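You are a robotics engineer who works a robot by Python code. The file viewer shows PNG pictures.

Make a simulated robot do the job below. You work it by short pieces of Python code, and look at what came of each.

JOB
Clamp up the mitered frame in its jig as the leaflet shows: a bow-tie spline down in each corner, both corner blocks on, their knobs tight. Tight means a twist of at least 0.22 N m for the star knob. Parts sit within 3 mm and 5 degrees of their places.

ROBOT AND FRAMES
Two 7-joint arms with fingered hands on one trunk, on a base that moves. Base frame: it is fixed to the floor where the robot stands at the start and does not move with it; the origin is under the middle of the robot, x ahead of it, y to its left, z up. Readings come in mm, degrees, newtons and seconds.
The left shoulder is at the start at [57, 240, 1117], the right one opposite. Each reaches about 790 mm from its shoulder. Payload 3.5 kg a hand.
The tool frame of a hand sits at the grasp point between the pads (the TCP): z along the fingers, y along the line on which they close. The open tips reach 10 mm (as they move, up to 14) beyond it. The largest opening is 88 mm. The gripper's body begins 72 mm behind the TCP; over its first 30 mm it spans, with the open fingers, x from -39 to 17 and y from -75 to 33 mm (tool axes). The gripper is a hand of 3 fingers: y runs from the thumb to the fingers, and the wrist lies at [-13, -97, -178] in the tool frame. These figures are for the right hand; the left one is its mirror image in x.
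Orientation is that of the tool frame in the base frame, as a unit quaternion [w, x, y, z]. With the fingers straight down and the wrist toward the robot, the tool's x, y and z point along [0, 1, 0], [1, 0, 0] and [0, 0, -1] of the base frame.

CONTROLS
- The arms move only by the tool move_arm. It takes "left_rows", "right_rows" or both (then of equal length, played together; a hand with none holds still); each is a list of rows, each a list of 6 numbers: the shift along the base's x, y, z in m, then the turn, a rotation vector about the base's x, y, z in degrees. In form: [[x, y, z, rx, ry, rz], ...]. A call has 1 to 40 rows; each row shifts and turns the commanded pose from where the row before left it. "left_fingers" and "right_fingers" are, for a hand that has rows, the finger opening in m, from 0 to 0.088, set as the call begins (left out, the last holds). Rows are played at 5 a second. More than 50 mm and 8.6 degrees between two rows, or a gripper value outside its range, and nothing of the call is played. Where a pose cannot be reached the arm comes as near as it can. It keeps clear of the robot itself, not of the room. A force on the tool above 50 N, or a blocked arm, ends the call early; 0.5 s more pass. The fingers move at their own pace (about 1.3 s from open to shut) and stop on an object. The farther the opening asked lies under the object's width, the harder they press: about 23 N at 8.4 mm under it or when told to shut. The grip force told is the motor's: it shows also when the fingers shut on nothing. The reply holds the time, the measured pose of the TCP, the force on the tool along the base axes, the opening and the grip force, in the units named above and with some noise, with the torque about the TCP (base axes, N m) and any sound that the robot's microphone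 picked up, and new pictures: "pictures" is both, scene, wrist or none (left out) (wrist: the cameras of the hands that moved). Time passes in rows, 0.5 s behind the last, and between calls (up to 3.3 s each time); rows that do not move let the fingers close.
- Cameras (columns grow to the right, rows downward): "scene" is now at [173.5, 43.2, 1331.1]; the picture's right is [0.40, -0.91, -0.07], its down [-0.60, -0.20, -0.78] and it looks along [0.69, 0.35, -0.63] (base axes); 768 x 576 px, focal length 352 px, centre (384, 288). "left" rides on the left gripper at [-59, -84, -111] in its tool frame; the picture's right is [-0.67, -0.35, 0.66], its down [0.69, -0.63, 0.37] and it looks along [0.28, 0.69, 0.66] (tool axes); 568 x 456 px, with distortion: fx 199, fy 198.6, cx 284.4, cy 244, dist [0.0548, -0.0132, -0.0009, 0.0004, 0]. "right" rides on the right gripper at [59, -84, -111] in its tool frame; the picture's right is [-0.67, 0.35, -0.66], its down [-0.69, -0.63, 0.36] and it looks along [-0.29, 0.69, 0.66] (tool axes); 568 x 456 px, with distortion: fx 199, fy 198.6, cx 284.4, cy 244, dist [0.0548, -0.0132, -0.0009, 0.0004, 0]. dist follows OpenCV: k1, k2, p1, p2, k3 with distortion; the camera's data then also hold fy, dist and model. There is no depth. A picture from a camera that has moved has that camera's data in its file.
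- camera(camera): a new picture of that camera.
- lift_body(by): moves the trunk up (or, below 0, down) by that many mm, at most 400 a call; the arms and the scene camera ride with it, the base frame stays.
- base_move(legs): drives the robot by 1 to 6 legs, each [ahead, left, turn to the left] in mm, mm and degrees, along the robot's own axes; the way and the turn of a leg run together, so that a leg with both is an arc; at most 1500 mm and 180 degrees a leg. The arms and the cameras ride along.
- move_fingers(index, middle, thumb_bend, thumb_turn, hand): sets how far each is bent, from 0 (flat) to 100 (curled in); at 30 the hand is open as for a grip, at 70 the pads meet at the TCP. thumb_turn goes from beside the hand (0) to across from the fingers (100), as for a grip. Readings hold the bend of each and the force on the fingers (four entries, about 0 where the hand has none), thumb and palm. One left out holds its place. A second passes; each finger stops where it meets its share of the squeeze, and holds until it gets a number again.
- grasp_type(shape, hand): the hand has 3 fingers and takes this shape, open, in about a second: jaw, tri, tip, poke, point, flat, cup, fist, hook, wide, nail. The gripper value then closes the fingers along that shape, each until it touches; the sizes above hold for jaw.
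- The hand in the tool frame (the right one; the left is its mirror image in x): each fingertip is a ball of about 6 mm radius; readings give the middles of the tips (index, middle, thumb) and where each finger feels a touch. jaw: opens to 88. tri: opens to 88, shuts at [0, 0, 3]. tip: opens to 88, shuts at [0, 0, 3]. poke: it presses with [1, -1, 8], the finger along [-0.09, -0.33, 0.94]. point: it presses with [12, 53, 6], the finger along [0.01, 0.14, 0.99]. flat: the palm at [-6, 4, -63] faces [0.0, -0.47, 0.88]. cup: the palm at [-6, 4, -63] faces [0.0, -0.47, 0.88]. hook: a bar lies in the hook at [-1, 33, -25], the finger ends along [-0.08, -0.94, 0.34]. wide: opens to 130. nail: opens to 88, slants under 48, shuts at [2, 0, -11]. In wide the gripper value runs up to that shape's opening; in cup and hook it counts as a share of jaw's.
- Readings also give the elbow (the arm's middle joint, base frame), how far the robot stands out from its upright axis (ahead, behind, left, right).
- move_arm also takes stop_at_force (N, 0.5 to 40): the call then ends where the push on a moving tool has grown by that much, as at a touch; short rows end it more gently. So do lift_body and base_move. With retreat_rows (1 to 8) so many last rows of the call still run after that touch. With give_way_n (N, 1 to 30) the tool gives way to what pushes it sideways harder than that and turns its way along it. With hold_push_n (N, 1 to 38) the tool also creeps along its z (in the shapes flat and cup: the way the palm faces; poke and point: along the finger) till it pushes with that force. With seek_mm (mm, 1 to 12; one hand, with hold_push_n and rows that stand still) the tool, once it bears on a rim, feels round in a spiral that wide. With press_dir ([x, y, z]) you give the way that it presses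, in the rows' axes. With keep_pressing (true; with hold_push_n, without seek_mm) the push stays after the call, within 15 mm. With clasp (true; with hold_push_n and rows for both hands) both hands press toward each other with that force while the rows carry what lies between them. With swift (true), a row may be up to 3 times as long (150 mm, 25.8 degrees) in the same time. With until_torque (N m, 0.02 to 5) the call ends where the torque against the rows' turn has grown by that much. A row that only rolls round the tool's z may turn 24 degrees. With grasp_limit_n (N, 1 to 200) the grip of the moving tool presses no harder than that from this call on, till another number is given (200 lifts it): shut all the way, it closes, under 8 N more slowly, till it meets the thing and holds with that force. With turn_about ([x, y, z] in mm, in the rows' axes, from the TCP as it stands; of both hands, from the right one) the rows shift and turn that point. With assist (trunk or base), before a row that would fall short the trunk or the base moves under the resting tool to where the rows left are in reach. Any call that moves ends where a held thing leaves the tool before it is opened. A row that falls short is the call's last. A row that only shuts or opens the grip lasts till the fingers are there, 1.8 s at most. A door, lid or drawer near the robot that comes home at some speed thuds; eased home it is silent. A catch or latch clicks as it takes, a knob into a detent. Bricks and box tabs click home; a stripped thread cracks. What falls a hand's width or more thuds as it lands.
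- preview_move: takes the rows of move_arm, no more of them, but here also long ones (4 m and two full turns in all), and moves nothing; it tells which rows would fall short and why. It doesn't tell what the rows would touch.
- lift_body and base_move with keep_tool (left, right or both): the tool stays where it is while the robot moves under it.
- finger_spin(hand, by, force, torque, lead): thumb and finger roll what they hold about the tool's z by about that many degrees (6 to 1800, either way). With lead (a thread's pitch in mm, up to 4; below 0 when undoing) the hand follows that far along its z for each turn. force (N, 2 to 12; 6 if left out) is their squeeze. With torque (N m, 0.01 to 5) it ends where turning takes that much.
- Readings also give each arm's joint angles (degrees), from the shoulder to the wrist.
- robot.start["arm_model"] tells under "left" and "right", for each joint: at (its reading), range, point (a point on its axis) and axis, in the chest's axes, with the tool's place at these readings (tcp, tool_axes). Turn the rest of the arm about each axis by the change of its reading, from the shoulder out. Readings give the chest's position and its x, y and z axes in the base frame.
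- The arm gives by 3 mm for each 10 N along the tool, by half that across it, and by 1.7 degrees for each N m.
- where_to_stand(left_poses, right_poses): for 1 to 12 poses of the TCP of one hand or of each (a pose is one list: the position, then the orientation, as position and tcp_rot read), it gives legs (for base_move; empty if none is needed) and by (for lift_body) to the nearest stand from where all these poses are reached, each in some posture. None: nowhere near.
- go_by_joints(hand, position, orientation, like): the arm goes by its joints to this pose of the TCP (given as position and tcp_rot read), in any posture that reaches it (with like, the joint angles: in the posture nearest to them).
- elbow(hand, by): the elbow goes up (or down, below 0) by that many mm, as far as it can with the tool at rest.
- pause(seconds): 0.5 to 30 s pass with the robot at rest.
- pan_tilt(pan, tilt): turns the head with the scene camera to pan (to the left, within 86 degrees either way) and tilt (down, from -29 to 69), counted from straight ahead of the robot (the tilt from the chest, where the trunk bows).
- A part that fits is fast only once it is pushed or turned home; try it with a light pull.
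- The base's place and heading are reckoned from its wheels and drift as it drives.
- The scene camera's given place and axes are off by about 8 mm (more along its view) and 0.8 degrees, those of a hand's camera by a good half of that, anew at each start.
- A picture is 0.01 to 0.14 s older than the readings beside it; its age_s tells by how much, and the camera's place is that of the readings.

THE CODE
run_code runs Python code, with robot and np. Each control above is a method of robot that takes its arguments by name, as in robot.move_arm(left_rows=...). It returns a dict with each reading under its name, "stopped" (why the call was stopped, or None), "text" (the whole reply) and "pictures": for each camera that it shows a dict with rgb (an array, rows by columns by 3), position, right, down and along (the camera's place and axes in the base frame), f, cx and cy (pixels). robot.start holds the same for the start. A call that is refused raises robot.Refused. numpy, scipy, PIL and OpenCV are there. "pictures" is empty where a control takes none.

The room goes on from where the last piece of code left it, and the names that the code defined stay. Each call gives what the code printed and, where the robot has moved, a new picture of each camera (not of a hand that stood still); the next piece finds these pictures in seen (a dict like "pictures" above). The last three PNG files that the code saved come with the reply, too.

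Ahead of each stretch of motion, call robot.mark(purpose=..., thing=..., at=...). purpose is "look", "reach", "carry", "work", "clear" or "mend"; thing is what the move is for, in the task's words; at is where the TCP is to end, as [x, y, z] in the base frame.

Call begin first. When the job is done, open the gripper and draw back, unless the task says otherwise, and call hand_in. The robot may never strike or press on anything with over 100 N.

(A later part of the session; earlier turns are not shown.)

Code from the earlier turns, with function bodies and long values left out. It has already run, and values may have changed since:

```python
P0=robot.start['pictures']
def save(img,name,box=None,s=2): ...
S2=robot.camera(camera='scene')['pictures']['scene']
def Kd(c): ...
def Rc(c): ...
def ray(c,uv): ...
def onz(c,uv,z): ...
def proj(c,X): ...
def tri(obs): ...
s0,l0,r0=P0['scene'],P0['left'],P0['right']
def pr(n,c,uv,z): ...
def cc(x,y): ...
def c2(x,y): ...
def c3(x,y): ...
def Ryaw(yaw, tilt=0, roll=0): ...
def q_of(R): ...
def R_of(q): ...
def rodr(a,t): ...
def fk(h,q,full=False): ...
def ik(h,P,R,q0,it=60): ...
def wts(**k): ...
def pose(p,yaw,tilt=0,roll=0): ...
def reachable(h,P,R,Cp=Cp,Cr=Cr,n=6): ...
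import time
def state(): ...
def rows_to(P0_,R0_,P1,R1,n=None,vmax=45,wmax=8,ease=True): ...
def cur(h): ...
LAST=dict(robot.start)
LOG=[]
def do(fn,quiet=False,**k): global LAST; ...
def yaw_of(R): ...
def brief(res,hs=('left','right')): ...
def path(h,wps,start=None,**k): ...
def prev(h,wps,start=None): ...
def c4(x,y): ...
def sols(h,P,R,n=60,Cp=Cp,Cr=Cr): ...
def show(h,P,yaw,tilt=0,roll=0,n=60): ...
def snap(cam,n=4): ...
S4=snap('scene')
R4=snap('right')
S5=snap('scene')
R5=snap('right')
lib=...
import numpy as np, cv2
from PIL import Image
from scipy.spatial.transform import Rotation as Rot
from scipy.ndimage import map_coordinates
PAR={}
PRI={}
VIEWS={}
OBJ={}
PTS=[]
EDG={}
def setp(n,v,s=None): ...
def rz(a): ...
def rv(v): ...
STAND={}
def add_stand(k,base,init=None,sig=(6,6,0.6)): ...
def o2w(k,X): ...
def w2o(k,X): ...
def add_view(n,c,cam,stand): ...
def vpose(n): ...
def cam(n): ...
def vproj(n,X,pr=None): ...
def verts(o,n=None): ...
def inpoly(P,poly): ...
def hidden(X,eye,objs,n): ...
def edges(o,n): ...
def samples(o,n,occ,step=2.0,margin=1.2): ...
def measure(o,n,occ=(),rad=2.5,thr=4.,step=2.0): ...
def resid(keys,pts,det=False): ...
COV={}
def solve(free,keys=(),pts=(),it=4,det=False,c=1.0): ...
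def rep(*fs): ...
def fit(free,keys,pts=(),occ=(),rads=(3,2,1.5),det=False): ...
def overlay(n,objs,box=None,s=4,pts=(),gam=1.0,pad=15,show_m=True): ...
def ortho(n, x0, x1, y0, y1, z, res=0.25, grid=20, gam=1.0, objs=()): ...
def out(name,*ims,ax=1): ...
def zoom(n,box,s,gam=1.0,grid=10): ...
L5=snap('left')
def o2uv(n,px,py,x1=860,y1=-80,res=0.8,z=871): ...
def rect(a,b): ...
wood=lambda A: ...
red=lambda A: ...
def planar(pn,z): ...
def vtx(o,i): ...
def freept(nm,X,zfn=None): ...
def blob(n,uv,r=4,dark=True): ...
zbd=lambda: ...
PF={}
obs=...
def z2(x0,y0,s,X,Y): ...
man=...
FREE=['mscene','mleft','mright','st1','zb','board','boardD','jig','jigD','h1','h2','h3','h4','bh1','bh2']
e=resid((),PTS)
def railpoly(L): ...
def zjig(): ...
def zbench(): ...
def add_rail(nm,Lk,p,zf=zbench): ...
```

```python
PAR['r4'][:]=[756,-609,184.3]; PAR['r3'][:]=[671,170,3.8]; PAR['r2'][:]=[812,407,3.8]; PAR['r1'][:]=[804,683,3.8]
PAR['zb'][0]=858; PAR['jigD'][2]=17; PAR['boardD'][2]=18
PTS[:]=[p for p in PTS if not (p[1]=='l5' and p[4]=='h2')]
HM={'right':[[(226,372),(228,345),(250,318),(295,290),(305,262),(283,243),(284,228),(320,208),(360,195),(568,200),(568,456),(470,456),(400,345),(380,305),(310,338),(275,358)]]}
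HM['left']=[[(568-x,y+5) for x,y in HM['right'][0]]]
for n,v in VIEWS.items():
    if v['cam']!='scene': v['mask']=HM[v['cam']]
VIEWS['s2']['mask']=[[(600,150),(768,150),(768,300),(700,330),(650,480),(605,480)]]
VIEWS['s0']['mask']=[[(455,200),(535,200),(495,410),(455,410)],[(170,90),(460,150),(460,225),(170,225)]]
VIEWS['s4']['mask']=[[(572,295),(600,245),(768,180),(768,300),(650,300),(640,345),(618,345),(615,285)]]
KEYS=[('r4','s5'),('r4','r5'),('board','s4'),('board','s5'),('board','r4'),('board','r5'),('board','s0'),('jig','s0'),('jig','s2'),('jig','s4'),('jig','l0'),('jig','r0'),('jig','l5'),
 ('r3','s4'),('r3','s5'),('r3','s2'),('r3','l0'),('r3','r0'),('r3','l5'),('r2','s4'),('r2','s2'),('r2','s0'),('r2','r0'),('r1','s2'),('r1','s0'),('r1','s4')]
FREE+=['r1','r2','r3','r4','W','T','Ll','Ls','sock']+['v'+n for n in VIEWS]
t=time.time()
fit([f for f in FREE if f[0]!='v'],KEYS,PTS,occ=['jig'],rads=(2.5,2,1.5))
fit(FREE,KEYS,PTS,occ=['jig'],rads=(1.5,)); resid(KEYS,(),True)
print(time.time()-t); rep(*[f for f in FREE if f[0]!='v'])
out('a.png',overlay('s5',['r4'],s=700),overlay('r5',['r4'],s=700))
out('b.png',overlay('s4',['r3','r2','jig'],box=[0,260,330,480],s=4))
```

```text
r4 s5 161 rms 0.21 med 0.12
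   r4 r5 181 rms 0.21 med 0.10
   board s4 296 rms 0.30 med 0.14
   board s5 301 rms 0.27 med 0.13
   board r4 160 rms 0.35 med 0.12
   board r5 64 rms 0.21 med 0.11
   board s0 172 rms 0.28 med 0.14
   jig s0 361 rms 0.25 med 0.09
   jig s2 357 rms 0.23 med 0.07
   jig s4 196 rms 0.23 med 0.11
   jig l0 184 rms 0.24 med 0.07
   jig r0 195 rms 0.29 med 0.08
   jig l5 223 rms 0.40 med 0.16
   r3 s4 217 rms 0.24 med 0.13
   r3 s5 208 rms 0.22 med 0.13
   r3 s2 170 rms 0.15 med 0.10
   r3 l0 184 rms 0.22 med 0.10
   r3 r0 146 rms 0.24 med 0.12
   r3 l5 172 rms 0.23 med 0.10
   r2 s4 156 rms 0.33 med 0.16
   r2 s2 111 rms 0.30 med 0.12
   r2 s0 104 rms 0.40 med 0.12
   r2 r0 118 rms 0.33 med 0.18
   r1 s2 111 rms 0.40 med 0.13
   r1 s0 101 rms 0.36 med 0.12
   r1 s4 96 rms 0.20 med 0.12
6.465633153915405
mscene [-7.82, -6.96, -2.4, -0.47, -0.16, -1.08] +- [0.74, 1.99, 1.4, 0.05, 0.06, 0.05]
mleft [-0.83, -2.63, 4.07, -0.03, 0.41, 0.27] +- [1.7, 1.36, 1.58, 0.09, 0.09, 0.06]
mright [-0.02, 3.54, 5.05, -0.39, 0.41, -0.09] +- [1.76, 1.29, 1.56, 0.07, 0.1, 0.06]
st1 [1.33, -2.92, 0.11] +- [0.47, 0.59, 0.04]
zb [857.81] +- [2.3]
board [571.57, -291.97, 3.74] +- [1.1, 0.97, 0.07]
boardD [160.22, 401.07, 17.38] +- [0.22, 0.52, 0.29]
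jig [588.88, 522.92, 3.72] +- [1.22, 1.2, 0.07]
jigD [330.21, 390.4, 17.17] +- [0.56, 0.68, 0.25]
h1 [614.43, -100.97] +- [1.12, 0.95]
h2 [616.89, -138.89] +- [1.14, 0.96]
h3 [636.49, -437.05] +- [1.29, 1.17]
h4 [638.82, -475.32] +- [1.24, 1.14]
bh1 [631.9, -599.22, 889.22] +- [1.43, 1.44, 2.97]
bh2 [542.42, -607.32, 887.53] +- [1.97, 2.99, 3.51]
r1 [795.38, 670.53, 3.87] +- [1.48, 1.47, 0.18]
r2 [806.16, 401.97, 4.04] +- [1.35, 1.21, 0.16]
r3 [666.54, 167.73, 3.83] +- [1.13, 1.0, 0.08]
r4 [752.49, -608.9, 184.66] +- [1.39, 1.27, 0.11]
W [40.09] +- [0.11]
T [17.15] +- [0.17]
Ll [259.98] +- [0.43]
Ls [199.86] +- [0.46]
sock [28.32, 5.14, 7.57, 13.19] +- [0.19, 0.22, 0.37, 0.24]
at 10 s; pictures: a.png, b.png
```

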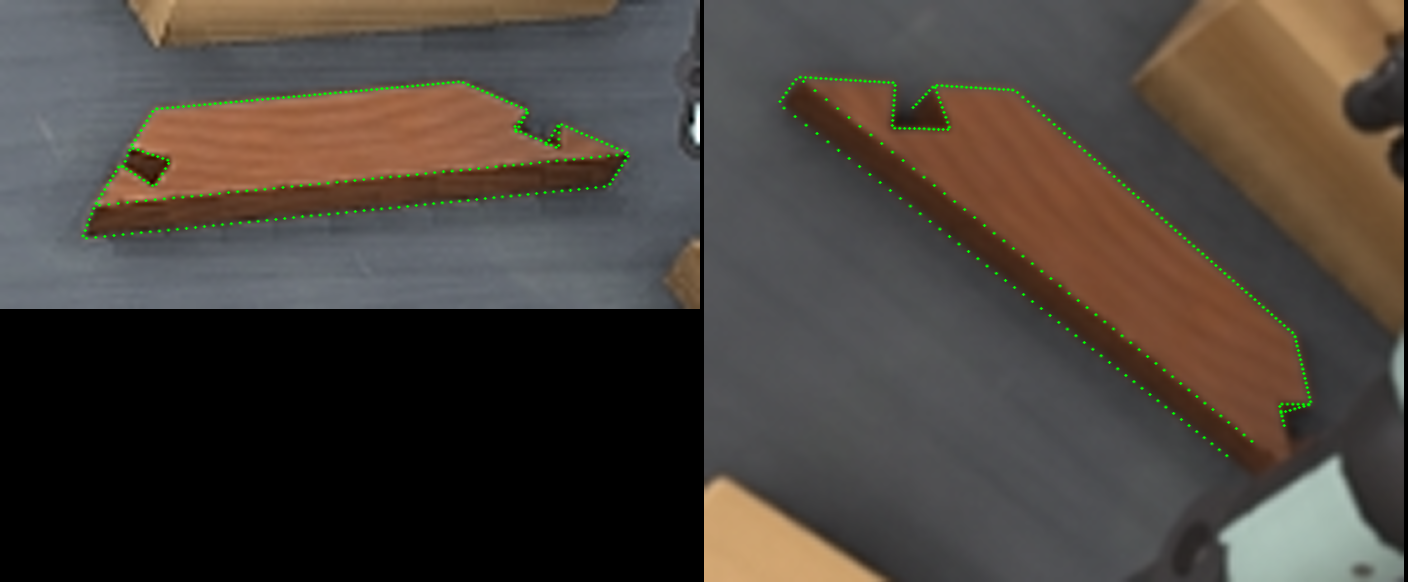

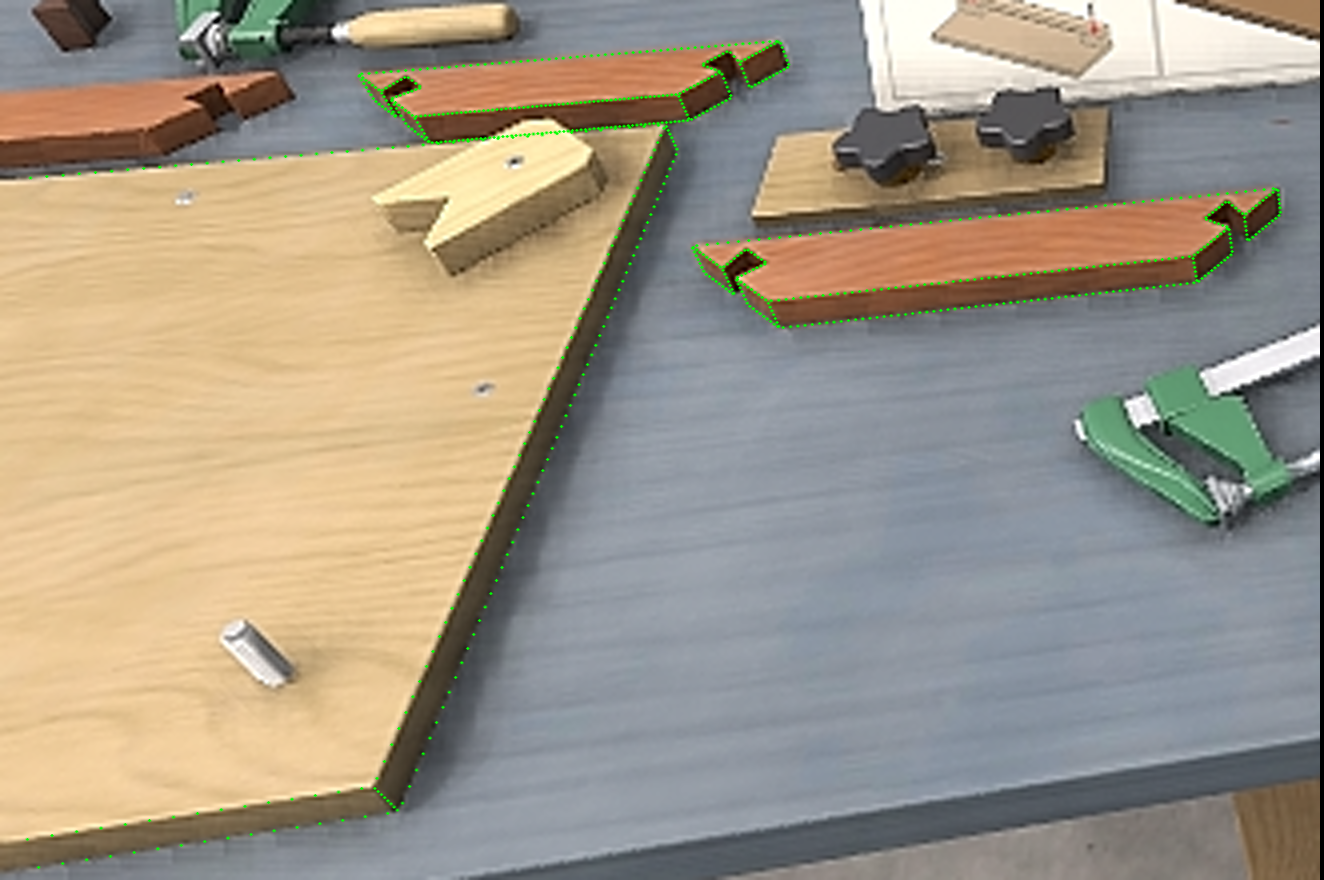

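```python
ST=1
CMD={}
def W2C(P,R):   # world pose -> this stand's reading frame
    return w2o(ST,P), rz(-PAR['st%s'%ST][2])@R
def smooth_rows(p,R,wps,v=40.,w=7.5,blend=True):
    # waypoints (P,R) -> rows along a corner-rounded path with gentle start and end
    Ps=[np.array(p,float)]+[np.array(a,float) for a,b in wps]; Rs=[R]+[b for a,b in wps]
    rvs=[Rot.from_matrix(Rs[i+1]@Rs[i].T).as_rotvec(degrees=True) for i in range(len(wps))]
    du=np.array([max(np.linalg.norm(Ps[i+1]-Ps[i])/v,np.linalg.norm(rvs[i])/w,1e-3) for i in range(len(wps))])
    cu=np.r_[0,np.cumsum(du)]; tot=cu[-1]
    n=int(np.ceil(tot))+(1 if tot>1.5 else 0); n=max(n,1)
    wt=np.ones(n)
    if n>=3: wt[0]=wt[-1]=0.5
    s=np.r_[0,np.cumsum(wt)]/wt.sum()*tot
    rows=[]; pp,Rp=Ps[0],Rs[0]
    for x in s[1:]:
        i=min(len(wps)-1,np.searchsorted(cu,x-1e-9)-1); f=(x-cu[i])/du[i]
        P=Ps[i]+(Ps[i+1]-Ps[i])*f; Rr=Rot.from_rotvec(rvs[i]*f,degrees=True).as_matrix()@Rs[i]
        rows.append([float(a) for a in np.r_[(P-pp)/1000,Rot.from_matrix(Rr@Rp.T).as_rotvec(degrees=True)]]); pp,Rp=P,Rr
    return rows
def rows_for(h,wps,v=40.,w=7.5,start=None):
    p,R=start or CMD.get(h) or cur(h)
    return smooth_rows(p,R,[W2C(a,b) for a,b in wps],v,w)
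def move(h,wps,v=40.,w=7.5,fingers=None,pre=0,post=0,check=True,**k):
    rows=[[0.]*6]*pre+rows_for(h,wps,v,w)+[[0.]*6]*post
    if check:
        pv=robot.preview_move(**{h+'_rows':rows})['text']
        if 'every row is in reach' not in pv: print('NOT MOVED:',pv); return None
    a={h+'_rows':rows}
    if fingers is not None: a[h+'_fingers']=fingers/1000
    res=do('move_arm',quiet=True,**a,**k); brief(res,(h,))
    if res['stopped'] is None and not any(x in k for x in ('hold_push_n','give_way_n','stop_at_force','until_torque')): CMD[h]=W2C(*wps[-1])
    else: CMD.pop(h,None)
    return res
CAMT={}
def tcp_from_cam(h,c):
    M=Rc(c); t,Rm=CAMT[h]; R=M@Rm.T; return np.array(c['position'])-R@t,R
# nominal camera-in-tool from all readings so far
for h in ('left','right'):
    ts=[];rs=[]
    for c,res in [(P0[h],robot.start),({'left':L5,'right':R5}[h],LAST)]+([(R4,LOG[0][2])] if h=='right' else []):
        R=R_of(res[h+'_tcp_rot']); ts.append(R.T@(c['position']-np.array(res[h+'_position']))); rs.append(R.T@Rc(c))
    print(h,np.array(ts)); CAMT[h]=(np.mean(ts,0),Rot.from_matrix(rs).mean().as_matrix()); print(np.round(CAMT[h][1].T,3).tolist())
robot.mark(purpose="reach",thing="short frame rail",at=[752,-607,874])
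res=move('right',[([750,-609,925],Ryaw(4.66))],fingers=60)
print(res['right_fingertips'],res['right_joint angles'])
R6=snap('right'); add_view('r6',R6,'right',1); S6=snap('scene'); add_view('s6',S6,'scene',1)
out('a.png',overlay('r6',['r4'],s=1100,gam=0.8))
```

```text
left [[ -57.2  -86.8 -112.2]
 [ -57.3  -83.5 -111.6]]
[[-0.669, -0.349, 0.656], [0.686, -0.629, 0.365], [0.285, 0.694, 0.661]]
right [[  60.4  -86.2 -110.6]
 [  58.6  -85.2 -111.1]
 [  58.   -84.1 -111.3]]
[[-0.669, 0.348, -0.657], [-0.686, -0.629, 0.366], [-0.286, 0.695, 0.659]]
t 11.3 stopped None base [149.7, -255.7, 3.6] chest [174.2, -254.0, 1121.2]
  right [747.1, -605.2, 926.0] yaw 4.5 z [0.002, -0.004, -1.0] F [1.0, 0.1, 0.0] T [0.0, -0.02, 0.0] w 61.2 g 0.2
  >> ["right joints allow a turn about the tool's z of: [80.0, -110.0]"]
[[5.1, 36.4, 4.3], [-9.7, 35.8, 3.5], [-0.3, -36.1, 2.8]] [41.8, 67.7, -17.0, 96.9, 83.4, -85.3, 49.5]
at 11 s; pictures: scene, right, a.png
```

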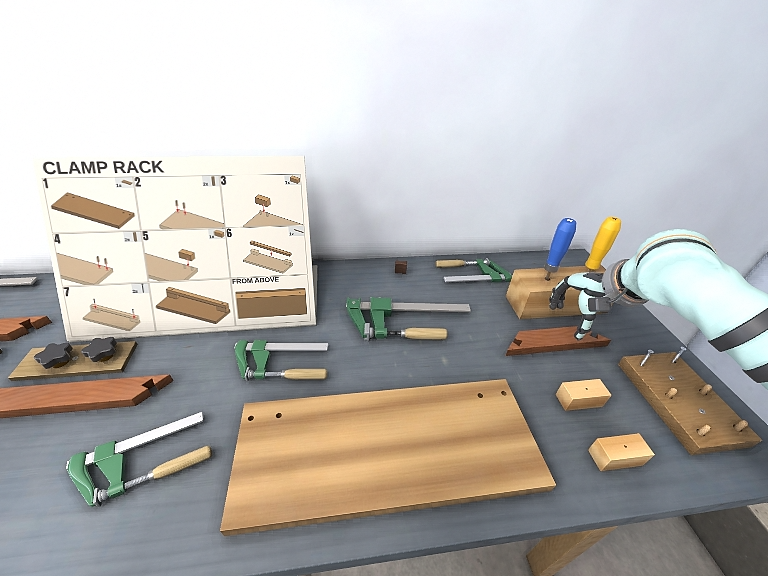

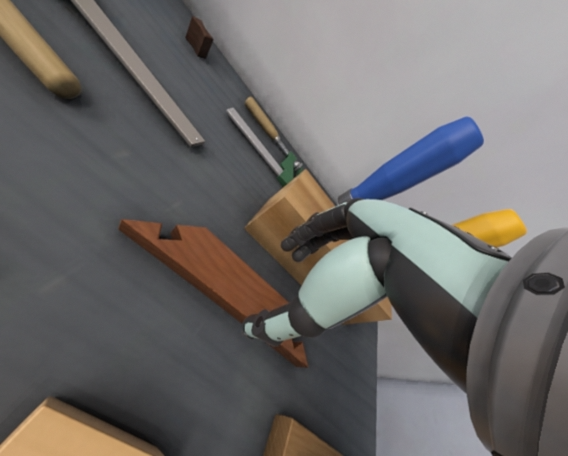

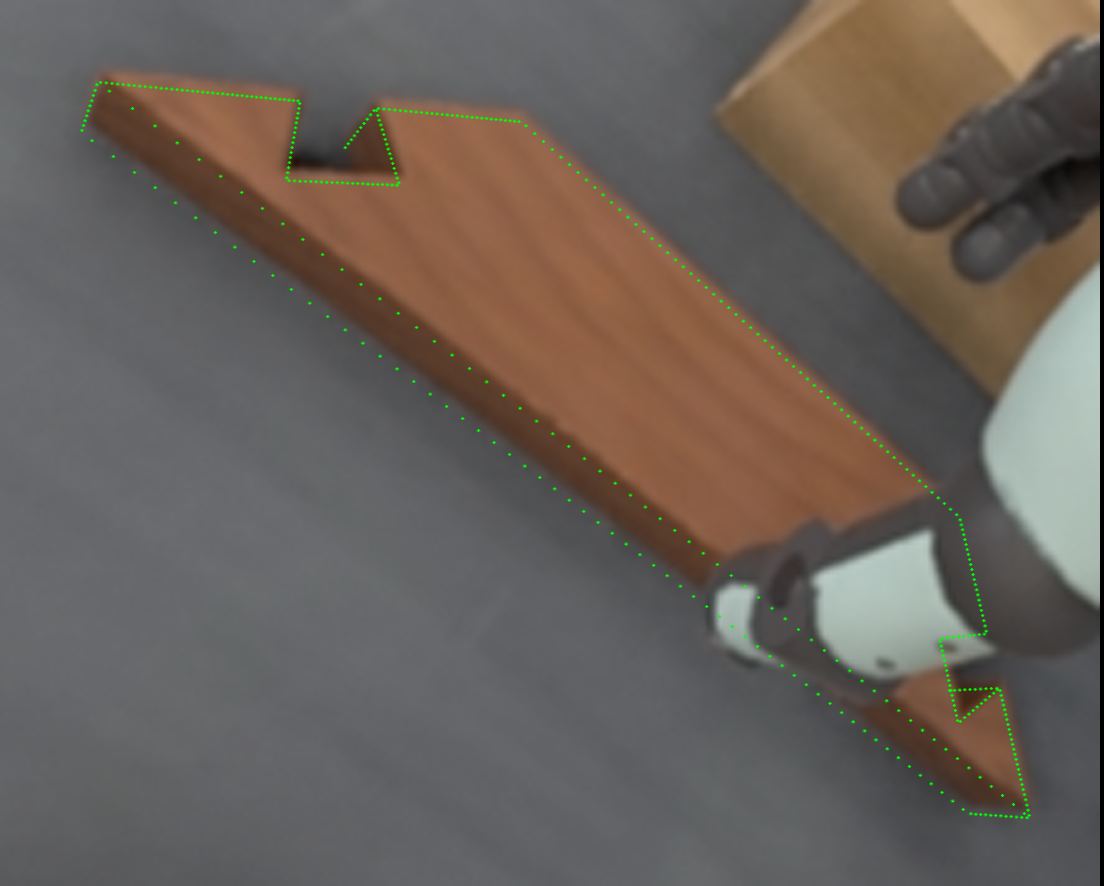

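```python
def capsule(a,b,ra,rb):
    t=np.linspace(0,2*np.pi,12,endpoint=False); c=np.c_[np.cos(t),np.sin(t)]
    return cv2.convexHull(np.vstack([a+ra*c,b+rb*c]).astype(np.float32)).reshape(-1,2)
def tool_world(h,res,k=None):
    k=ST if k is None else k
    return o2w(k,res[h+'_position']), rz(PAR['st%s'%k][2])@R_of(res[h+'_tcp_rot'])
def automask(n,res):
    v=VIEWS[n]; M=[]
    for h in ('left','right'):
        P,R=tool_world(h,res,v['st']); tips=np.array(res[h+'_fingertips'])[:3]; sx=1 if h=='right' else -1
        if v['cam']==h:
            f=(lambda p:np.array(p,float)) if h=='right' else (lambda p:np.array([569.-p[0],p[1]+5]))
            M.append([f(p) for p in [(295,290),(312,258),(345,238),(348,197),(380,195),(500,248),(568,225),(568,456),(470,456),(462,398),(400,345),(382,302),(310,338)]])
            u=vproj(n,tips@R.T+P); M.append(capsule(f((308,318)),u[2],22,15)); M.append(capsule(f((280,328))*0.5+0.5*(f((308,318))+u[2])/2,u[2],22,14))
            for i in (0,1):
                M.append(capsule(f((348,216)),u[i],17,9)); M.append(capsule(f((318,224)),u[i],14,9))
        else:
            e,Rv=vpose(n)
            segs=[([0,-45,-55],tips[2],15,11),([0,-45,-55],[0,-25,-95],20,22),([5*sx,35,-65],tips[0],12,9),([-9*sx,35,-65],tips[1],12,9),([5*sx,(tips[0][1]+15)*.9,-25],tips[0],11,9),([5*sx,35,-65],[5*sx,(tips[0][1]+15)*.9,-25],14,11),([-2*sx,35,-65],[-8*sx,-45,-115],20,32),([-8*sx,-45,-115],[-13*sx,-97,-178],48,55),([59*sx,-84,-111],[10*sx,-80,-140],28,25)]
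            segs=[(np.array(a)@R.T+P,np.array(b)@R.T+P,ra,rb) for a,b,ra,rb in segs]
            segs.append((np.array([-13*sx,-97,-178])@R.T+P,o2w(v['st'],res[h+'_elbow']),55,55))
            for a,b,ra,rb in segs:
                za,zb_=(a-e)@Rv[:,2],(b-e)@Rv[:,2]
                if za<60: continue
                if zb_<100:
                    if za<=100: continue
                    b=a+(b-a)*(za-100)/(za-zb_); zb_=100
                u=vproj(n,[a,b]); fpx=v['c']['f']
                M.append(capsule(u[0],u[1],1.15*ra*fpx/za+1,1.15*rb*fpx/zb_+1))
    v['mask']=M; v['res']=res
def view(n,camname,k=4):
    c=snap(camname,k); add_view(n,c,camname,ST); automask(n,LAST); return c
def showmask(n):
    im=VIEWS[n]['c']['rgb'].copy()
    for m in VIEWS[n]['mask']: cv2.polylines(im,[np.array(m).astype(np.int32)],True,(255,0,0))
    return im
automask('r6',LAST); automask('s6',LAST)
KEYS+=[('r4','r6'),('r4','s6'),('board','s6'),('r3','s6')]
PTS.append((PF['h1'],'s6',blob('s6',vproj('s6',PF['h1']())[0]),.4,'h1'))
FREE+=['vr6','vs6']
fit([f for f in FREE if f[0]!='v'],KEYS,PTS,occ=['jig'],rads=(3,2))
fit(FREE,KEYS,PTS,occ=['jig'],rads=(1.5,)); resid(KEYS[-4:]+KEYS[:2],(),True)
rep('mright','mscene','mleft','st1','zb','r4','W','T','sock','vr6','vr5','vr4')
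out('a.png',overlay('r6',['r4'],s=900,gam=0.8)); out('b.png',showmask('r6'),showmask('s6'))
print(tcp_from_cam('right',R6)[0],LAST['right_position'],CMD['right'][0])
```

```text
r4 r6 231 rms 0.20 med 0.11
   r4 s6 154 rms 0.22 med 0.13
   board s6 301 rms 0.27 med 0.13
   r3 s6 211 rms 0.18 med 0.12
   r4 s5 161 rms 0.22 med 0.12
   r4 r5 182 rms 0.22 med 0.11
mright [-0.56, 3.79, 4.96, -0.26, 0.43, -0.06] +- [1.73, 1.27, 1.53, 0.06, 0.08, 0.06]
mscene [-8.13, -6.87, -2.6, -0.44, -0.19, -1.09] +- [0.71, 1.97, 1.38, 0.05, 0.06, 0.05]
mleft [-1.08, -2.23, 3.65, -0.07, 0.36, 0.24] +- [1.68, 1.33, 1.54, 0.09, 0.09, 0.06]
st1 [1.17, -2.54, 0.06] +- [0.44, 0.56, 0.04]
zb [858.08] +- [2.27]
r4 [752.57, -608.03, 184.64] +- [1.34, 1.19, 0.09]
W [39.99] +- [0.09]
T [17.2] +- [0.15]
sock [28.15, 5.28, 7.86, 13.22] +- [0.12, 0.14, 0.2, 0.13]
vr6 [-0.08, 0.27, -0.02, -0.05, -0.02, -0.02] +- [0.14, 0.14, 0.14, 0.04, 0.04, 0.04]
vr5 [0.17, -0.32, 0.09, 0.08, 0.07, 0.06] +- [0.14, 0.13, 0.14, 0.03, 0.03, 0.03]
vr4 [-0.1, 0.01, -0.05, 0.01, -0.07, -0.03] +- [0.14, 0.15, 0.14, 0.04, 0.04, 0.03]
[ 746.9 -605.9  926.9] [747.1, -605.2, 926.0] [ 748.  -607.3  925. ]
at 11 s; pictures: a.png, b.png
```

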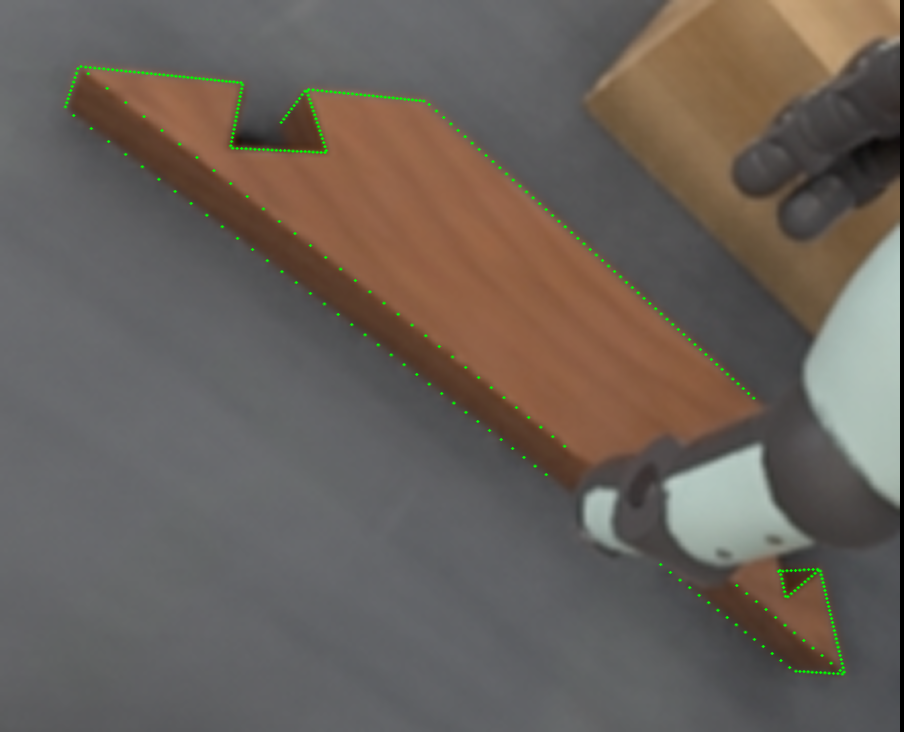

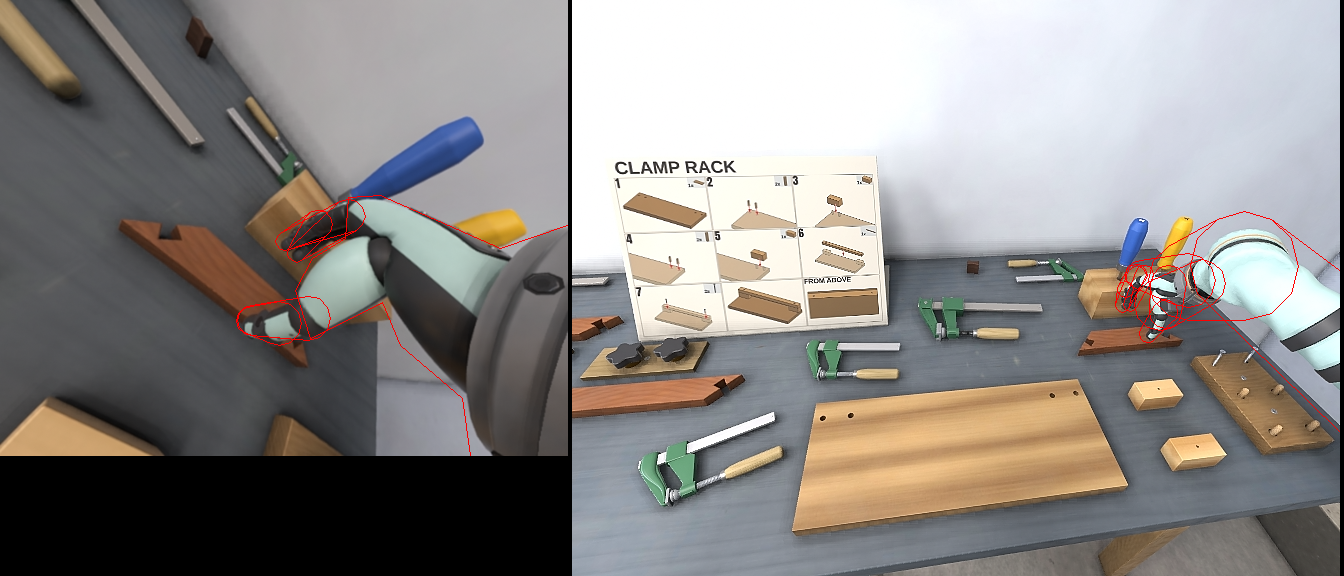

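```python
for n in VIEWS:
    if VIEWS[n]['cam']!='scene': PRI['v'+n]=(np.zeros(6),np.array([.3,.3,.3,.08,.08,.08]))
src=open('lib.py').read().replace('[.15,.15,.15,.04,.04,.04]','[.3,.3,.3,.08,.08,.08]'); open('lib.py','w').write(src)
exec(src[src.index('def add_view'):src.index('def vpose')])
def tipview(n,res,h,box,s=12):
    P,R=tool_world(h,res,VIEWS[n]['st']); im=zoom(n,box,s,gam=0.6,grid=10); e,Rv=vpose(n)
    for tp in np.array(res[h+'_fingertips']):
        X=R@tp+P; d=(X-e)/np.linalg.norm(X-e); a=np.cross(d,[0,0,1]); a/=np.linalg.norm(a); b=np.cross(d,a)
        t=np.linspace(0,6.28,40); u=vproj(n,X+6*(np.cos(t)[:,None]*a+np.sin(t)[:,None]*b))
        for q in u: cv2.circle(im,tuple(np.round((q-box[:2]+.5)*s-.5).astype(int).tolist()),1,(0,255,0),-1)
    return im
out('a.png',tipview('r6',LAST,'right',[270,225,320,270]),tipview('r6',LAST,'right',[232,305,282,350]))
out('b.png',tipview('l5',LOG[1][2],'left',[250,222,300,267]),tipview('l5',LOG[1][2],'left',[300,330,350,375]))
```

```text
at 11 s; pictures: a.png, b.png
```

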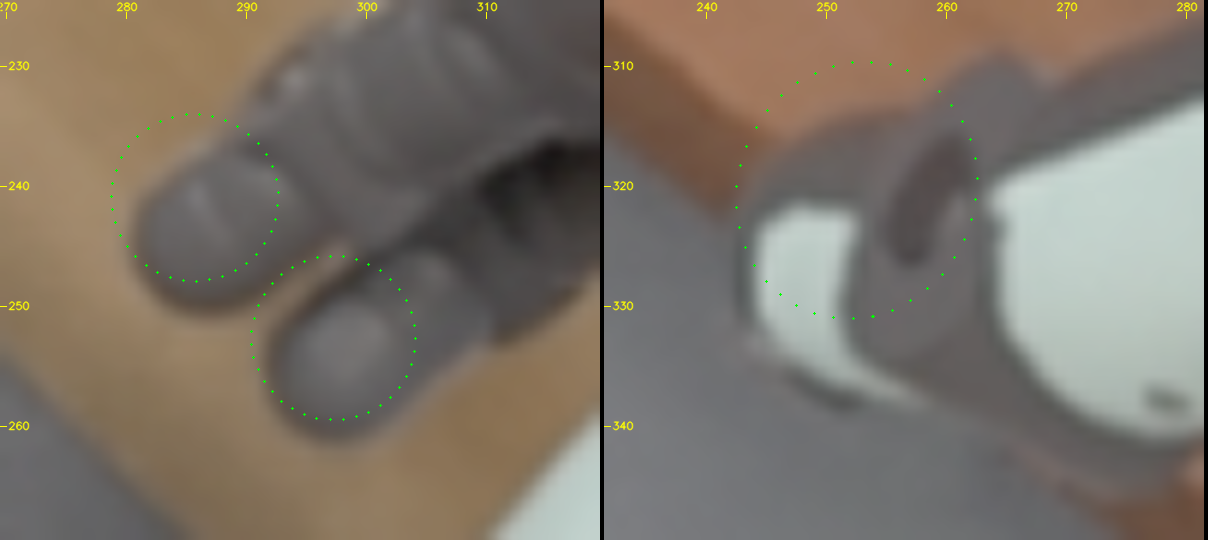

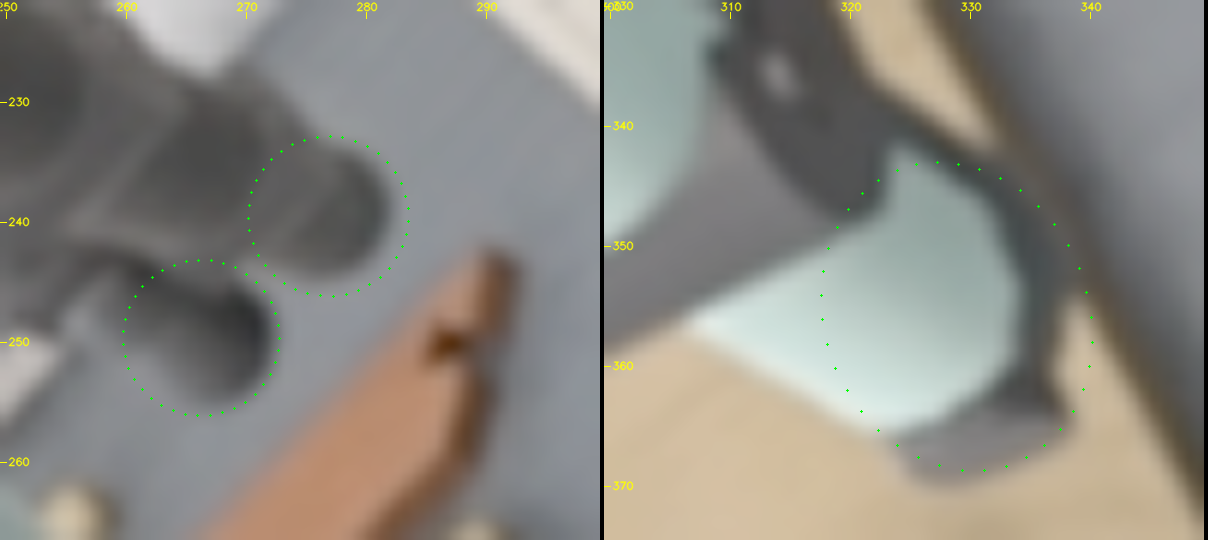

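```python
def tippt(n,res,h,i):
    k=VIEWS[n]['st']; X=R_of(res[h+'_tcp_rot'])@np.array(res[h+'_fingertips'][i])+np.array(res[h+'_position'])
    return lambda: o2w(k,X)
PTS+=[(tippt('r6',LAST,'right',0),'r6',np.array([286.6,244.3]),.8,'tip'),(tippt('r6',LAST,'right',1),'r6',np.array([297.8,254.8]),.8,'tip'),
      (tippt('l5',LOG[1][2],'left',0),'l5',np.array([275.8,239.]),.8,'tip'),(tippt('l5',LOG[1][2],'left',1),'l5',np.array([266.0,249.6]),.8,'tip'),
      (tippt('r5',LOG[1][2],'right',0),'r5',np.array([293.,234.2]),1.,'tip'),(tippt('r5',LOG[1][2],'right',1),'r5',np.array([302.8,245.2]),1.,'tip')]
solve(FREE,KEYS,PTS,it=3,c=2); resid((),PTS[-6:],True)
rep('mright','mscene','mleft','st1','zb','r4','W','T','sock')
```

```text
pt tip r6 [-0.2 -1.1]
   pt tip r6 [0.1 0. ]
   pt tip l5 [0.6 0.3]
   pt tip l5 [-0.2 -0.2]
   pt tip r5 [ 0.2 -0.4]
   pt tip r5 [-0.4 -0.3]
mright [-0.81, 2.04, 4.36, -0.26, 0.35, -0.12] +- [0.56, 0.47, 1.17, 0.08, 0.1, 0.07]
mscene [-8.82, -7.56, -1.9, -0.48, -0.24, -1.15] +- [0.55, 0.62, 0.87, 0.05, 0.06, 0.04]
mleft [-0.61, -2.25, 3.65, -0.12, 0.34, 0.18] +- [0.62, 0.59, 1.1, 0.1, 0.09, 0.07]
st1 [0.75, -1.05, 0.02] +- [0.54, 0.63, 0.05]
zb [859.41] +- [1.04]
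r4 [752.09, -604.86, 184.69] +- [1.31, 0.94, 0.09]
W [39.82] +- [0.09]
T [17.14] +- [0.15]
sock [28.02, 5.28, 7.82, 13.17] +- [0.12, 0.12, 0.19, 0.13]
at 11 s; pictures: none, as the robot has not moved
```

```python
CT={'left':[],'right':[]}
def note_ct(h,c,res):
    R=R_of(res[h+'_tcp_rot']); CT[h].append((R.T@(c['position']-np.array(res[h+'_position'])),R.T@Rc(c)))
    CAMT[h]=(np.mean([a for a,b in CT[h]],0),Rot.from_matrix([b for a,b in CT[h]]).mean().as_matrix())
note_ct('right',R4,LOG[0][2]); note_ct('right',R5,LOG[1][2]); note_ct('right',R6,LAST); note_ct('left',L5,LOG[1][2]); note_ct('left',l0,robot.start)
def cur(h):
    c=robot.camera(camera=h)['pictures'][h]; note_ct(h,c,LAST)
    if len(CT[h])<8:
        p,R=tcp_from_cam(h,c); return (p+np.array(LAST[h+'_position']))/2, Rot.from_matrix([R,R_of(LAST[h+'_tcp_rot'])]).mean().as_matrix()
    return tcp_from_cam(h,c)
def rows_for(h,wps,v=40.,w=7.5,start=None):
    p,R=start or cur(h)
    return smooth_rows(p,R,[W2C(a,b) for a,b in wps],v,w)
def grip(h,mm,n=1,**k):
    res=do('move_arm',quiet=True,**{h+'_rows':[[0.]*6]*n,h+'_fingers':mm/1000},**k); brief(res,(h,)); print('  tips',res[h+'_fingertips'],res[h+'_finger forces']); return res
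x,y,a=PAR['r4']; G=np.array([x,y,874.])
res=move('right',[(G,Ryaw(a-180))],v=25)
res=grip('right',30)
print(res['text'])
```

```text
t 12.5 stopped None base [149.7, -255.7, 3.6] chest [174.4, -254.0, 1121.2]
  right [752.8, -606.0, 875.1] yaw 4.5 z [-0.0, 0.006, -1.0] F [0.3, -0.1, 0.9] T [-0.03, -0.02, 0.01] w 61.7 g 0.1
  >> ["right joints allow a turn about the tool's z of: [90.0, -100.0]"]
t 13.8 stopped None base [149.7, -255.7, 3.6] chest [174.4, -254.0, 1121.2]
  right [752.7, -606.1, 875.0] yaw 4.5 z [0.003, 0.006, -1.0] F [0.9, 0.1, -0.5] T [0.03, -0.02, -0.02] w 32.6 g 13.8
  >> ["right joints allow a turn about the tool's z of: [90.0, -100.0]"]
  tips [[4.9, 22.7, 2.6], [-9.3, 24.5, 2.7], [-0.1, -23.4, 1.8]] [11.0, 7.2, 0.1, 0.0, 18.3, 0.0]
time: 13.8
left_position: [490.6, 189.8, 1185.9]
left_tcp_rot: [0.001, 0.687, 0.726, -0.002]
left_ft_force: [-0.1, 0.0, 0.2]
left_mean force: [0.11, -0.2, 0.26]
left_torque: [0.0, -0.03, 0.01]
left_width: 87.7
left_grasp_force: 0.0
left_shape: jaw
left_bend: [30.0, 30.0, 30.0, 97.0]
left_finger forces: [0.1, 0.0, 0.1, 0.1, 0.1, 0.0]
left_fingertips: [[-4.8, 49.2, 2.7], [9.5, 50.1, 2.6], [0.2, -50.0, 1.0]]
left_joint angles: [-11.1, 96.9, 67.3, 111.1, 139.5, -118.7, 66.2]
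left_elbow: [194.5, 287.4, 1176.6]
right_position: [752.7, -606.1, 875.0]
right_tcp_rot: [-0.001, 0.679, 0.734, 0.003]
right_ft_force: [0.9, 0.1, -0.5]
right_mean force: [0.0, 0.21, 0.3]
right_torque: [0.03, -0.02, -0.02]
right_width: 32.6
right_grasp_force: 13.8
right_shape: jaw
right_bend: [54.0, 54.0, 55.0, 100.0]
right_finger forces: [11.0, 7.2, 0.1, 0.0, 18.3, 0.0]
right_fingertips: [[4.9, 22.7, 2.6], [-9.3, 24.5, 2.7], [-0.1, -23.4, 1.8]]
right_touch: [[5.4, 20.0, 3.1], [-10.0, 19.5, 3.1], [0.2, -20.5, 2.0]]
right_joint angles: [38.2, 63.5, -18.4, 93.9, 76.7, -78.6, 45.7]
right_elbow: [390.6, -727.4, 1012.5]
right joints allow a turn about the tool's z of: [90.0, -100.0]
trunk travel left (down, up): [-199.0, 255.0]
robot x, y, heading: [149.7, -255.7, 3.6]
stands out: [636.0, 259.0, 602.0, 559.0]
chest position: [174.4, -254.0, 1121.2]
chest axes: [[0.9832, 0.0545, -0.1742], [-0.0553, 0.9985, -0.0002], [0.1739, 0.0098, 0.9847]]
head pan, tilt: [-8.0, 29.0]
at 14 s; pictures: scene, right
```

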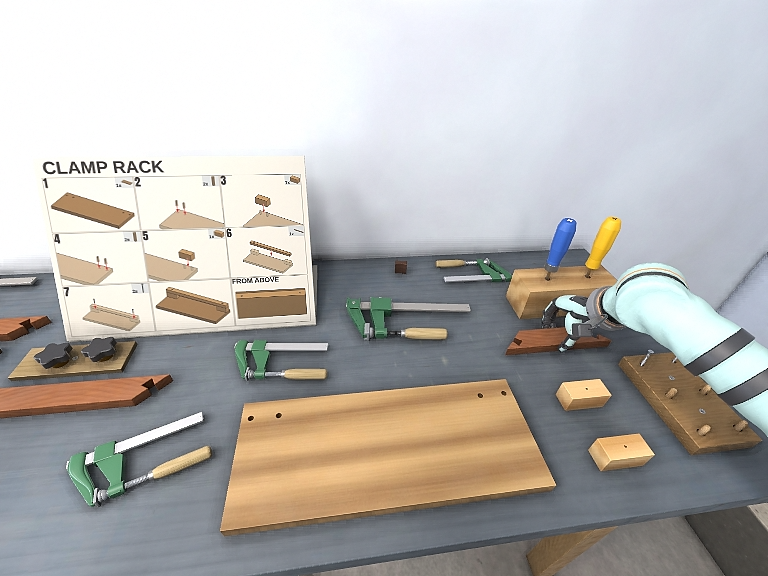

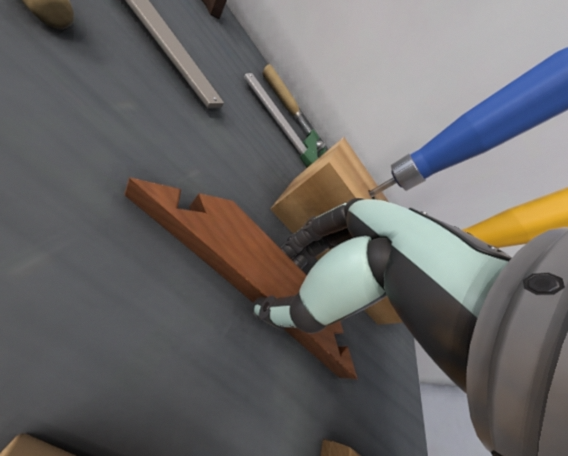

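```python
view('r7','right')
def add_held(nm,base_obj,h,n0,polyfn,hfn,**k):
    # pose of the part in the hand camera's carrier (tool) frame, started from its present resting pose
    poly,hh,R,t=OBJ[base_obj]['fn'](n0); P,Rt=toolpose(n0)
    R0=Rt.T@R; t0=Rt.T@(t-P); setp(nm,np.zeros(6),[3,3,3,4,4,4]); HELD[nm]=(R0,t0,h)
    def fn(n):
        P,Rt=toolpose(n,h); Ri,ti=inhand(nm); return polyfn(),hfn(),Rt@Ri,P+Rt@ti
    OBJ[nm]=dict(OBJ[base_obj]); OBJ[nm].update(fn=fn,held=True,**k)
HELD={}
def inhand(nm):
    R0,t0,h=HELD[nm]; d=PAR[nm]; return R0@rv(d[3:]),t0+R0@d[:3]
def toolpose(n,h=None):
    v=VIEWS[n]; h=h or v['cam']
    if v['cam']==h:
        t,Rm=CAMT0[h]; d=PAR['v'+n]; Rcam=v['R']@rv(d[3:]); pc=v['p']+v['R']@d[:3]
        R=Rcam@Rm.T; return o2w(v['st'],pc-R@t), rz(PAR['st%s'%v['st']][2])@R
    if 'mate' in v and h in v['mate']: return toolpose(v['mate'][h])
    return tool_world(h,v['res'],v['st'])
print([np.round(a,1).tolist() for a,b in CT['right']])
CAMT0={h:(np.array([59.*s,-84.3,-111.]),CAMT[h][1].copy()) for h,s in (('right',1),('left',-1))}
add_held('h4r','r4','right','r7',lambda:railpoly(PAR['Ls'][0]),lambda:PAR['T'][0],wbot=0.7)
fit(['h4r'],[('h4r','r7')],rads=(3,2,1.5),det=True); rep('h4r')
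out('a.png',overlay('r7',['h4r'],s=1000,gam=0.8))
def rb2w(p,yaw=0):
    bx,by,bh=LAST['robot x, y, heading']; return np.array([bx,by,0])+rz(bh)@np.array(p,float), Ryaw(yaw+bh)
def prevr(h,wps):
    return prev(h,[rb2w(p,y) for p,y in wps]).split('\n')[0]
for tg in ([355,0],[380,-50],[380,60],[330,0],[400,100],[420,0]):
    print(tg,prevr('right',[([500,-360,870],0),([500,-360,950],0),([450,-200,950],90),(tg+[950],179),(tg+[890],179)]))
for tg in ([435,-110],[435,110],[500,110]):
    print(tg,prevr('right',[([500,-360,950],0),(tg+[950],90),(tg+[890],90)]))
```

```text
[[58.0, -84.1, -111.3], [58.6, -85.2, -111.1], [58.0, -85.4, -112.1], [58.0, -85.4, -112.1]]
   h4r r7 254 rms 0.26 med 0.13
h4r [-0.86, 1.1, -0.32, 0.45, 0.41, -0.87] +- [0.12, 0.07, 0.13, 0.15, 0.2, 0.1]
[355, 0] every row is in reach
[380, -50] right hand would fall short: row 4 (row 4: joint 5 at its end (1 is at the shoulder); short by 22.0 mm and 11.0 degrees; another posture of the arm reaches the last pose; with assist the robot looks for a place from which the rows are in reach)
[380, 60] every row is in reach
[330, 0] every row is in reach
[400, 100] every row is in reach
[420, 0] right hand would fall short: row 4, 5 (row 4: joint 5 at its end (1 is at the shoulder); short by 31.0 mm and 13.0 degrees; another posture of the arm reaches the last pose; with assist the robot looks for a place from which the rows are in reach)
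[435, -110] every row is in reach
[435, 110] every row is in reach
[500, 110] every row is in reach
at 14 s; pictures: scene, a.png
```

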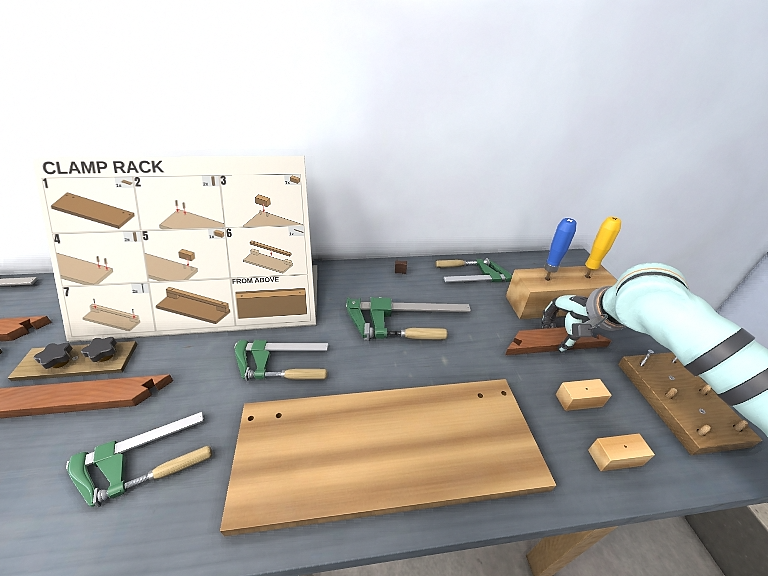

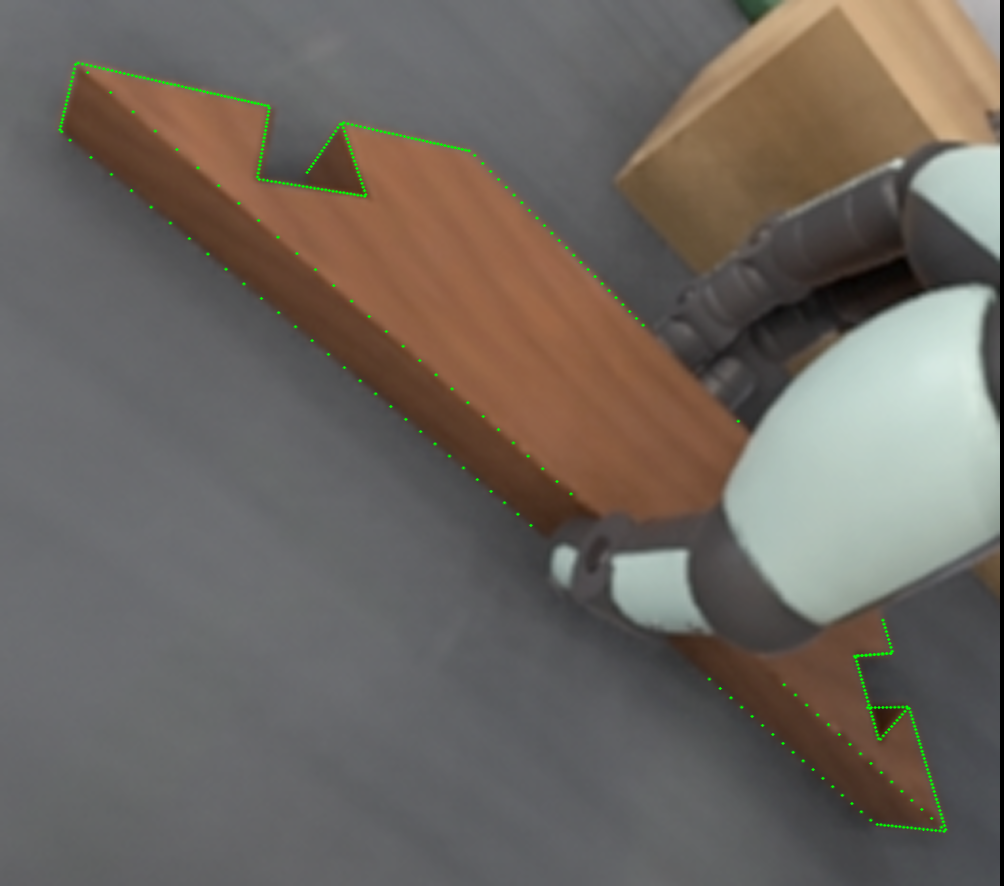

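```python
c=cam('r0')
for uv in [(47,388),(80,398),(112,413),(147,455),(55,427),(120,455)]:
    print(uv,[np.round(onz(c,uv,z)).tolist() for z in (1150,1000,850,600,300)])
zb=PAR['zb'][0]
for n,uv in [('s0',(10,298)),('s0',(320,397)),('s4',(200,470)),('s4',(450,426)),('s5',(470,538))]: print('edge',onz(cam(n),uv,zb))
c=cam('s2')
for uv in [(221.5,271),(155.5,241)]: print('leaf',onz(c,uv,zb))
print('leaf top R',onz(c,(235,162),1080),onz(c,(235,162),1100),onz(c,(235,162),1120))
print('leaf foot',onz(c,(275,243),zb))
out('a.png',ortho('s2',400,1050,600,1400,zb,res=0.8,grid=50))
like=[38,60,15,100,-80,90,-50]
s=sols('left',[560,150,990],Ryaw(0),40); print(np.round(s[s[:,5]>0][np.argsort(s[s[:,5]>0][:,9])]).astype(int))
```

```text
(47, 388) [[242.0, 120.0, 1150.0], [230.0, 119.0, 1000.0], [217.0, 118.0, 850.0], [196.0, 116.0, 600.0], [172.0, 113.0, 300.0]]
(80, 398) [[243.0, 108.0, 1150.0], [232.0, 94.0, 1000.0], [221.0, 79.0, 850.0], [203.0, 55.0, 600.0], [181.0, 26.0, 300.0]]
(112, 413) [[244.0, 93.0, 1150.0], [233.0, 63.0, 1000.0], [222.0, 33.0, 850.0], [203.0, -17.0, 600.0], [181.0, -78.0, 300.0]]
(147, 455) [[237.0, 69.0, 1150.0], [219.0, 12.0, 1000.0], [200.0, -45.0, 850.0], [170.0, -139.0, 600.0], [133.0, -253.0, 300.0]]
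(55, 427) [[234.0, 108.0, 1150.0], [213.0, 93.0, 1000.0], [191.0, 78.0, 850.0], [156.0, 53.0, 600.0], [113.0, 24.0, 300.0]]
(120, 455) [[234.0, 80.0, 1150.0], [212.0, 34.0, 1000.0], [191.0, -11.0, 850.0], [155.0, -86.0, 600.0], [112.0, -177.0, 300.0]]
edge [ 356.9 1109.6  859.4]
edge [411.8 303.1 859.4]
edge [412.6 188.1 859.4]
edge [ 439.3 -150.9  859.4]
edge [ 460.7 -377.1  859.4]
leaf [ 447.5 1012.7  859.4]
leaf [ 411.5 1418.7  859.4]
leaf top R [ 670.7 1189.2 1080. ] [ 632.1 1105.5 1100. ] [ 593.4 1021.8 1120. ]
leaf foot [ 633.5 1021.4  859.4]
[[  58   -5   10  107  103  153  116  304  172  929   11]
 [  59   -8   13  108  101  151  114  300  157  931   13]
 [  60   29  -17  108  152  142  163  328  326  973    9]
 [  60   30  -18  108  155  141  165  329  331  978    7]
 [  78   56  -50  109 -159  107 -150  330  408 1101    5]
 [  78   56  -51  109 -159  106 -150  330  409 1103    5]
 [  95   63  -75  109 -143   88 -133  323  414 1178   21]
 [ 107   64  -91  109 -134   77 -125  318  405 1221   30]
 [ 118   63 -105  109 -128   67 -118  312  390 1258   35]
 [ 145   47 -144  108 -107   33  -98  289  297 1353    3]]
at 14 s; pictures: a.png
```

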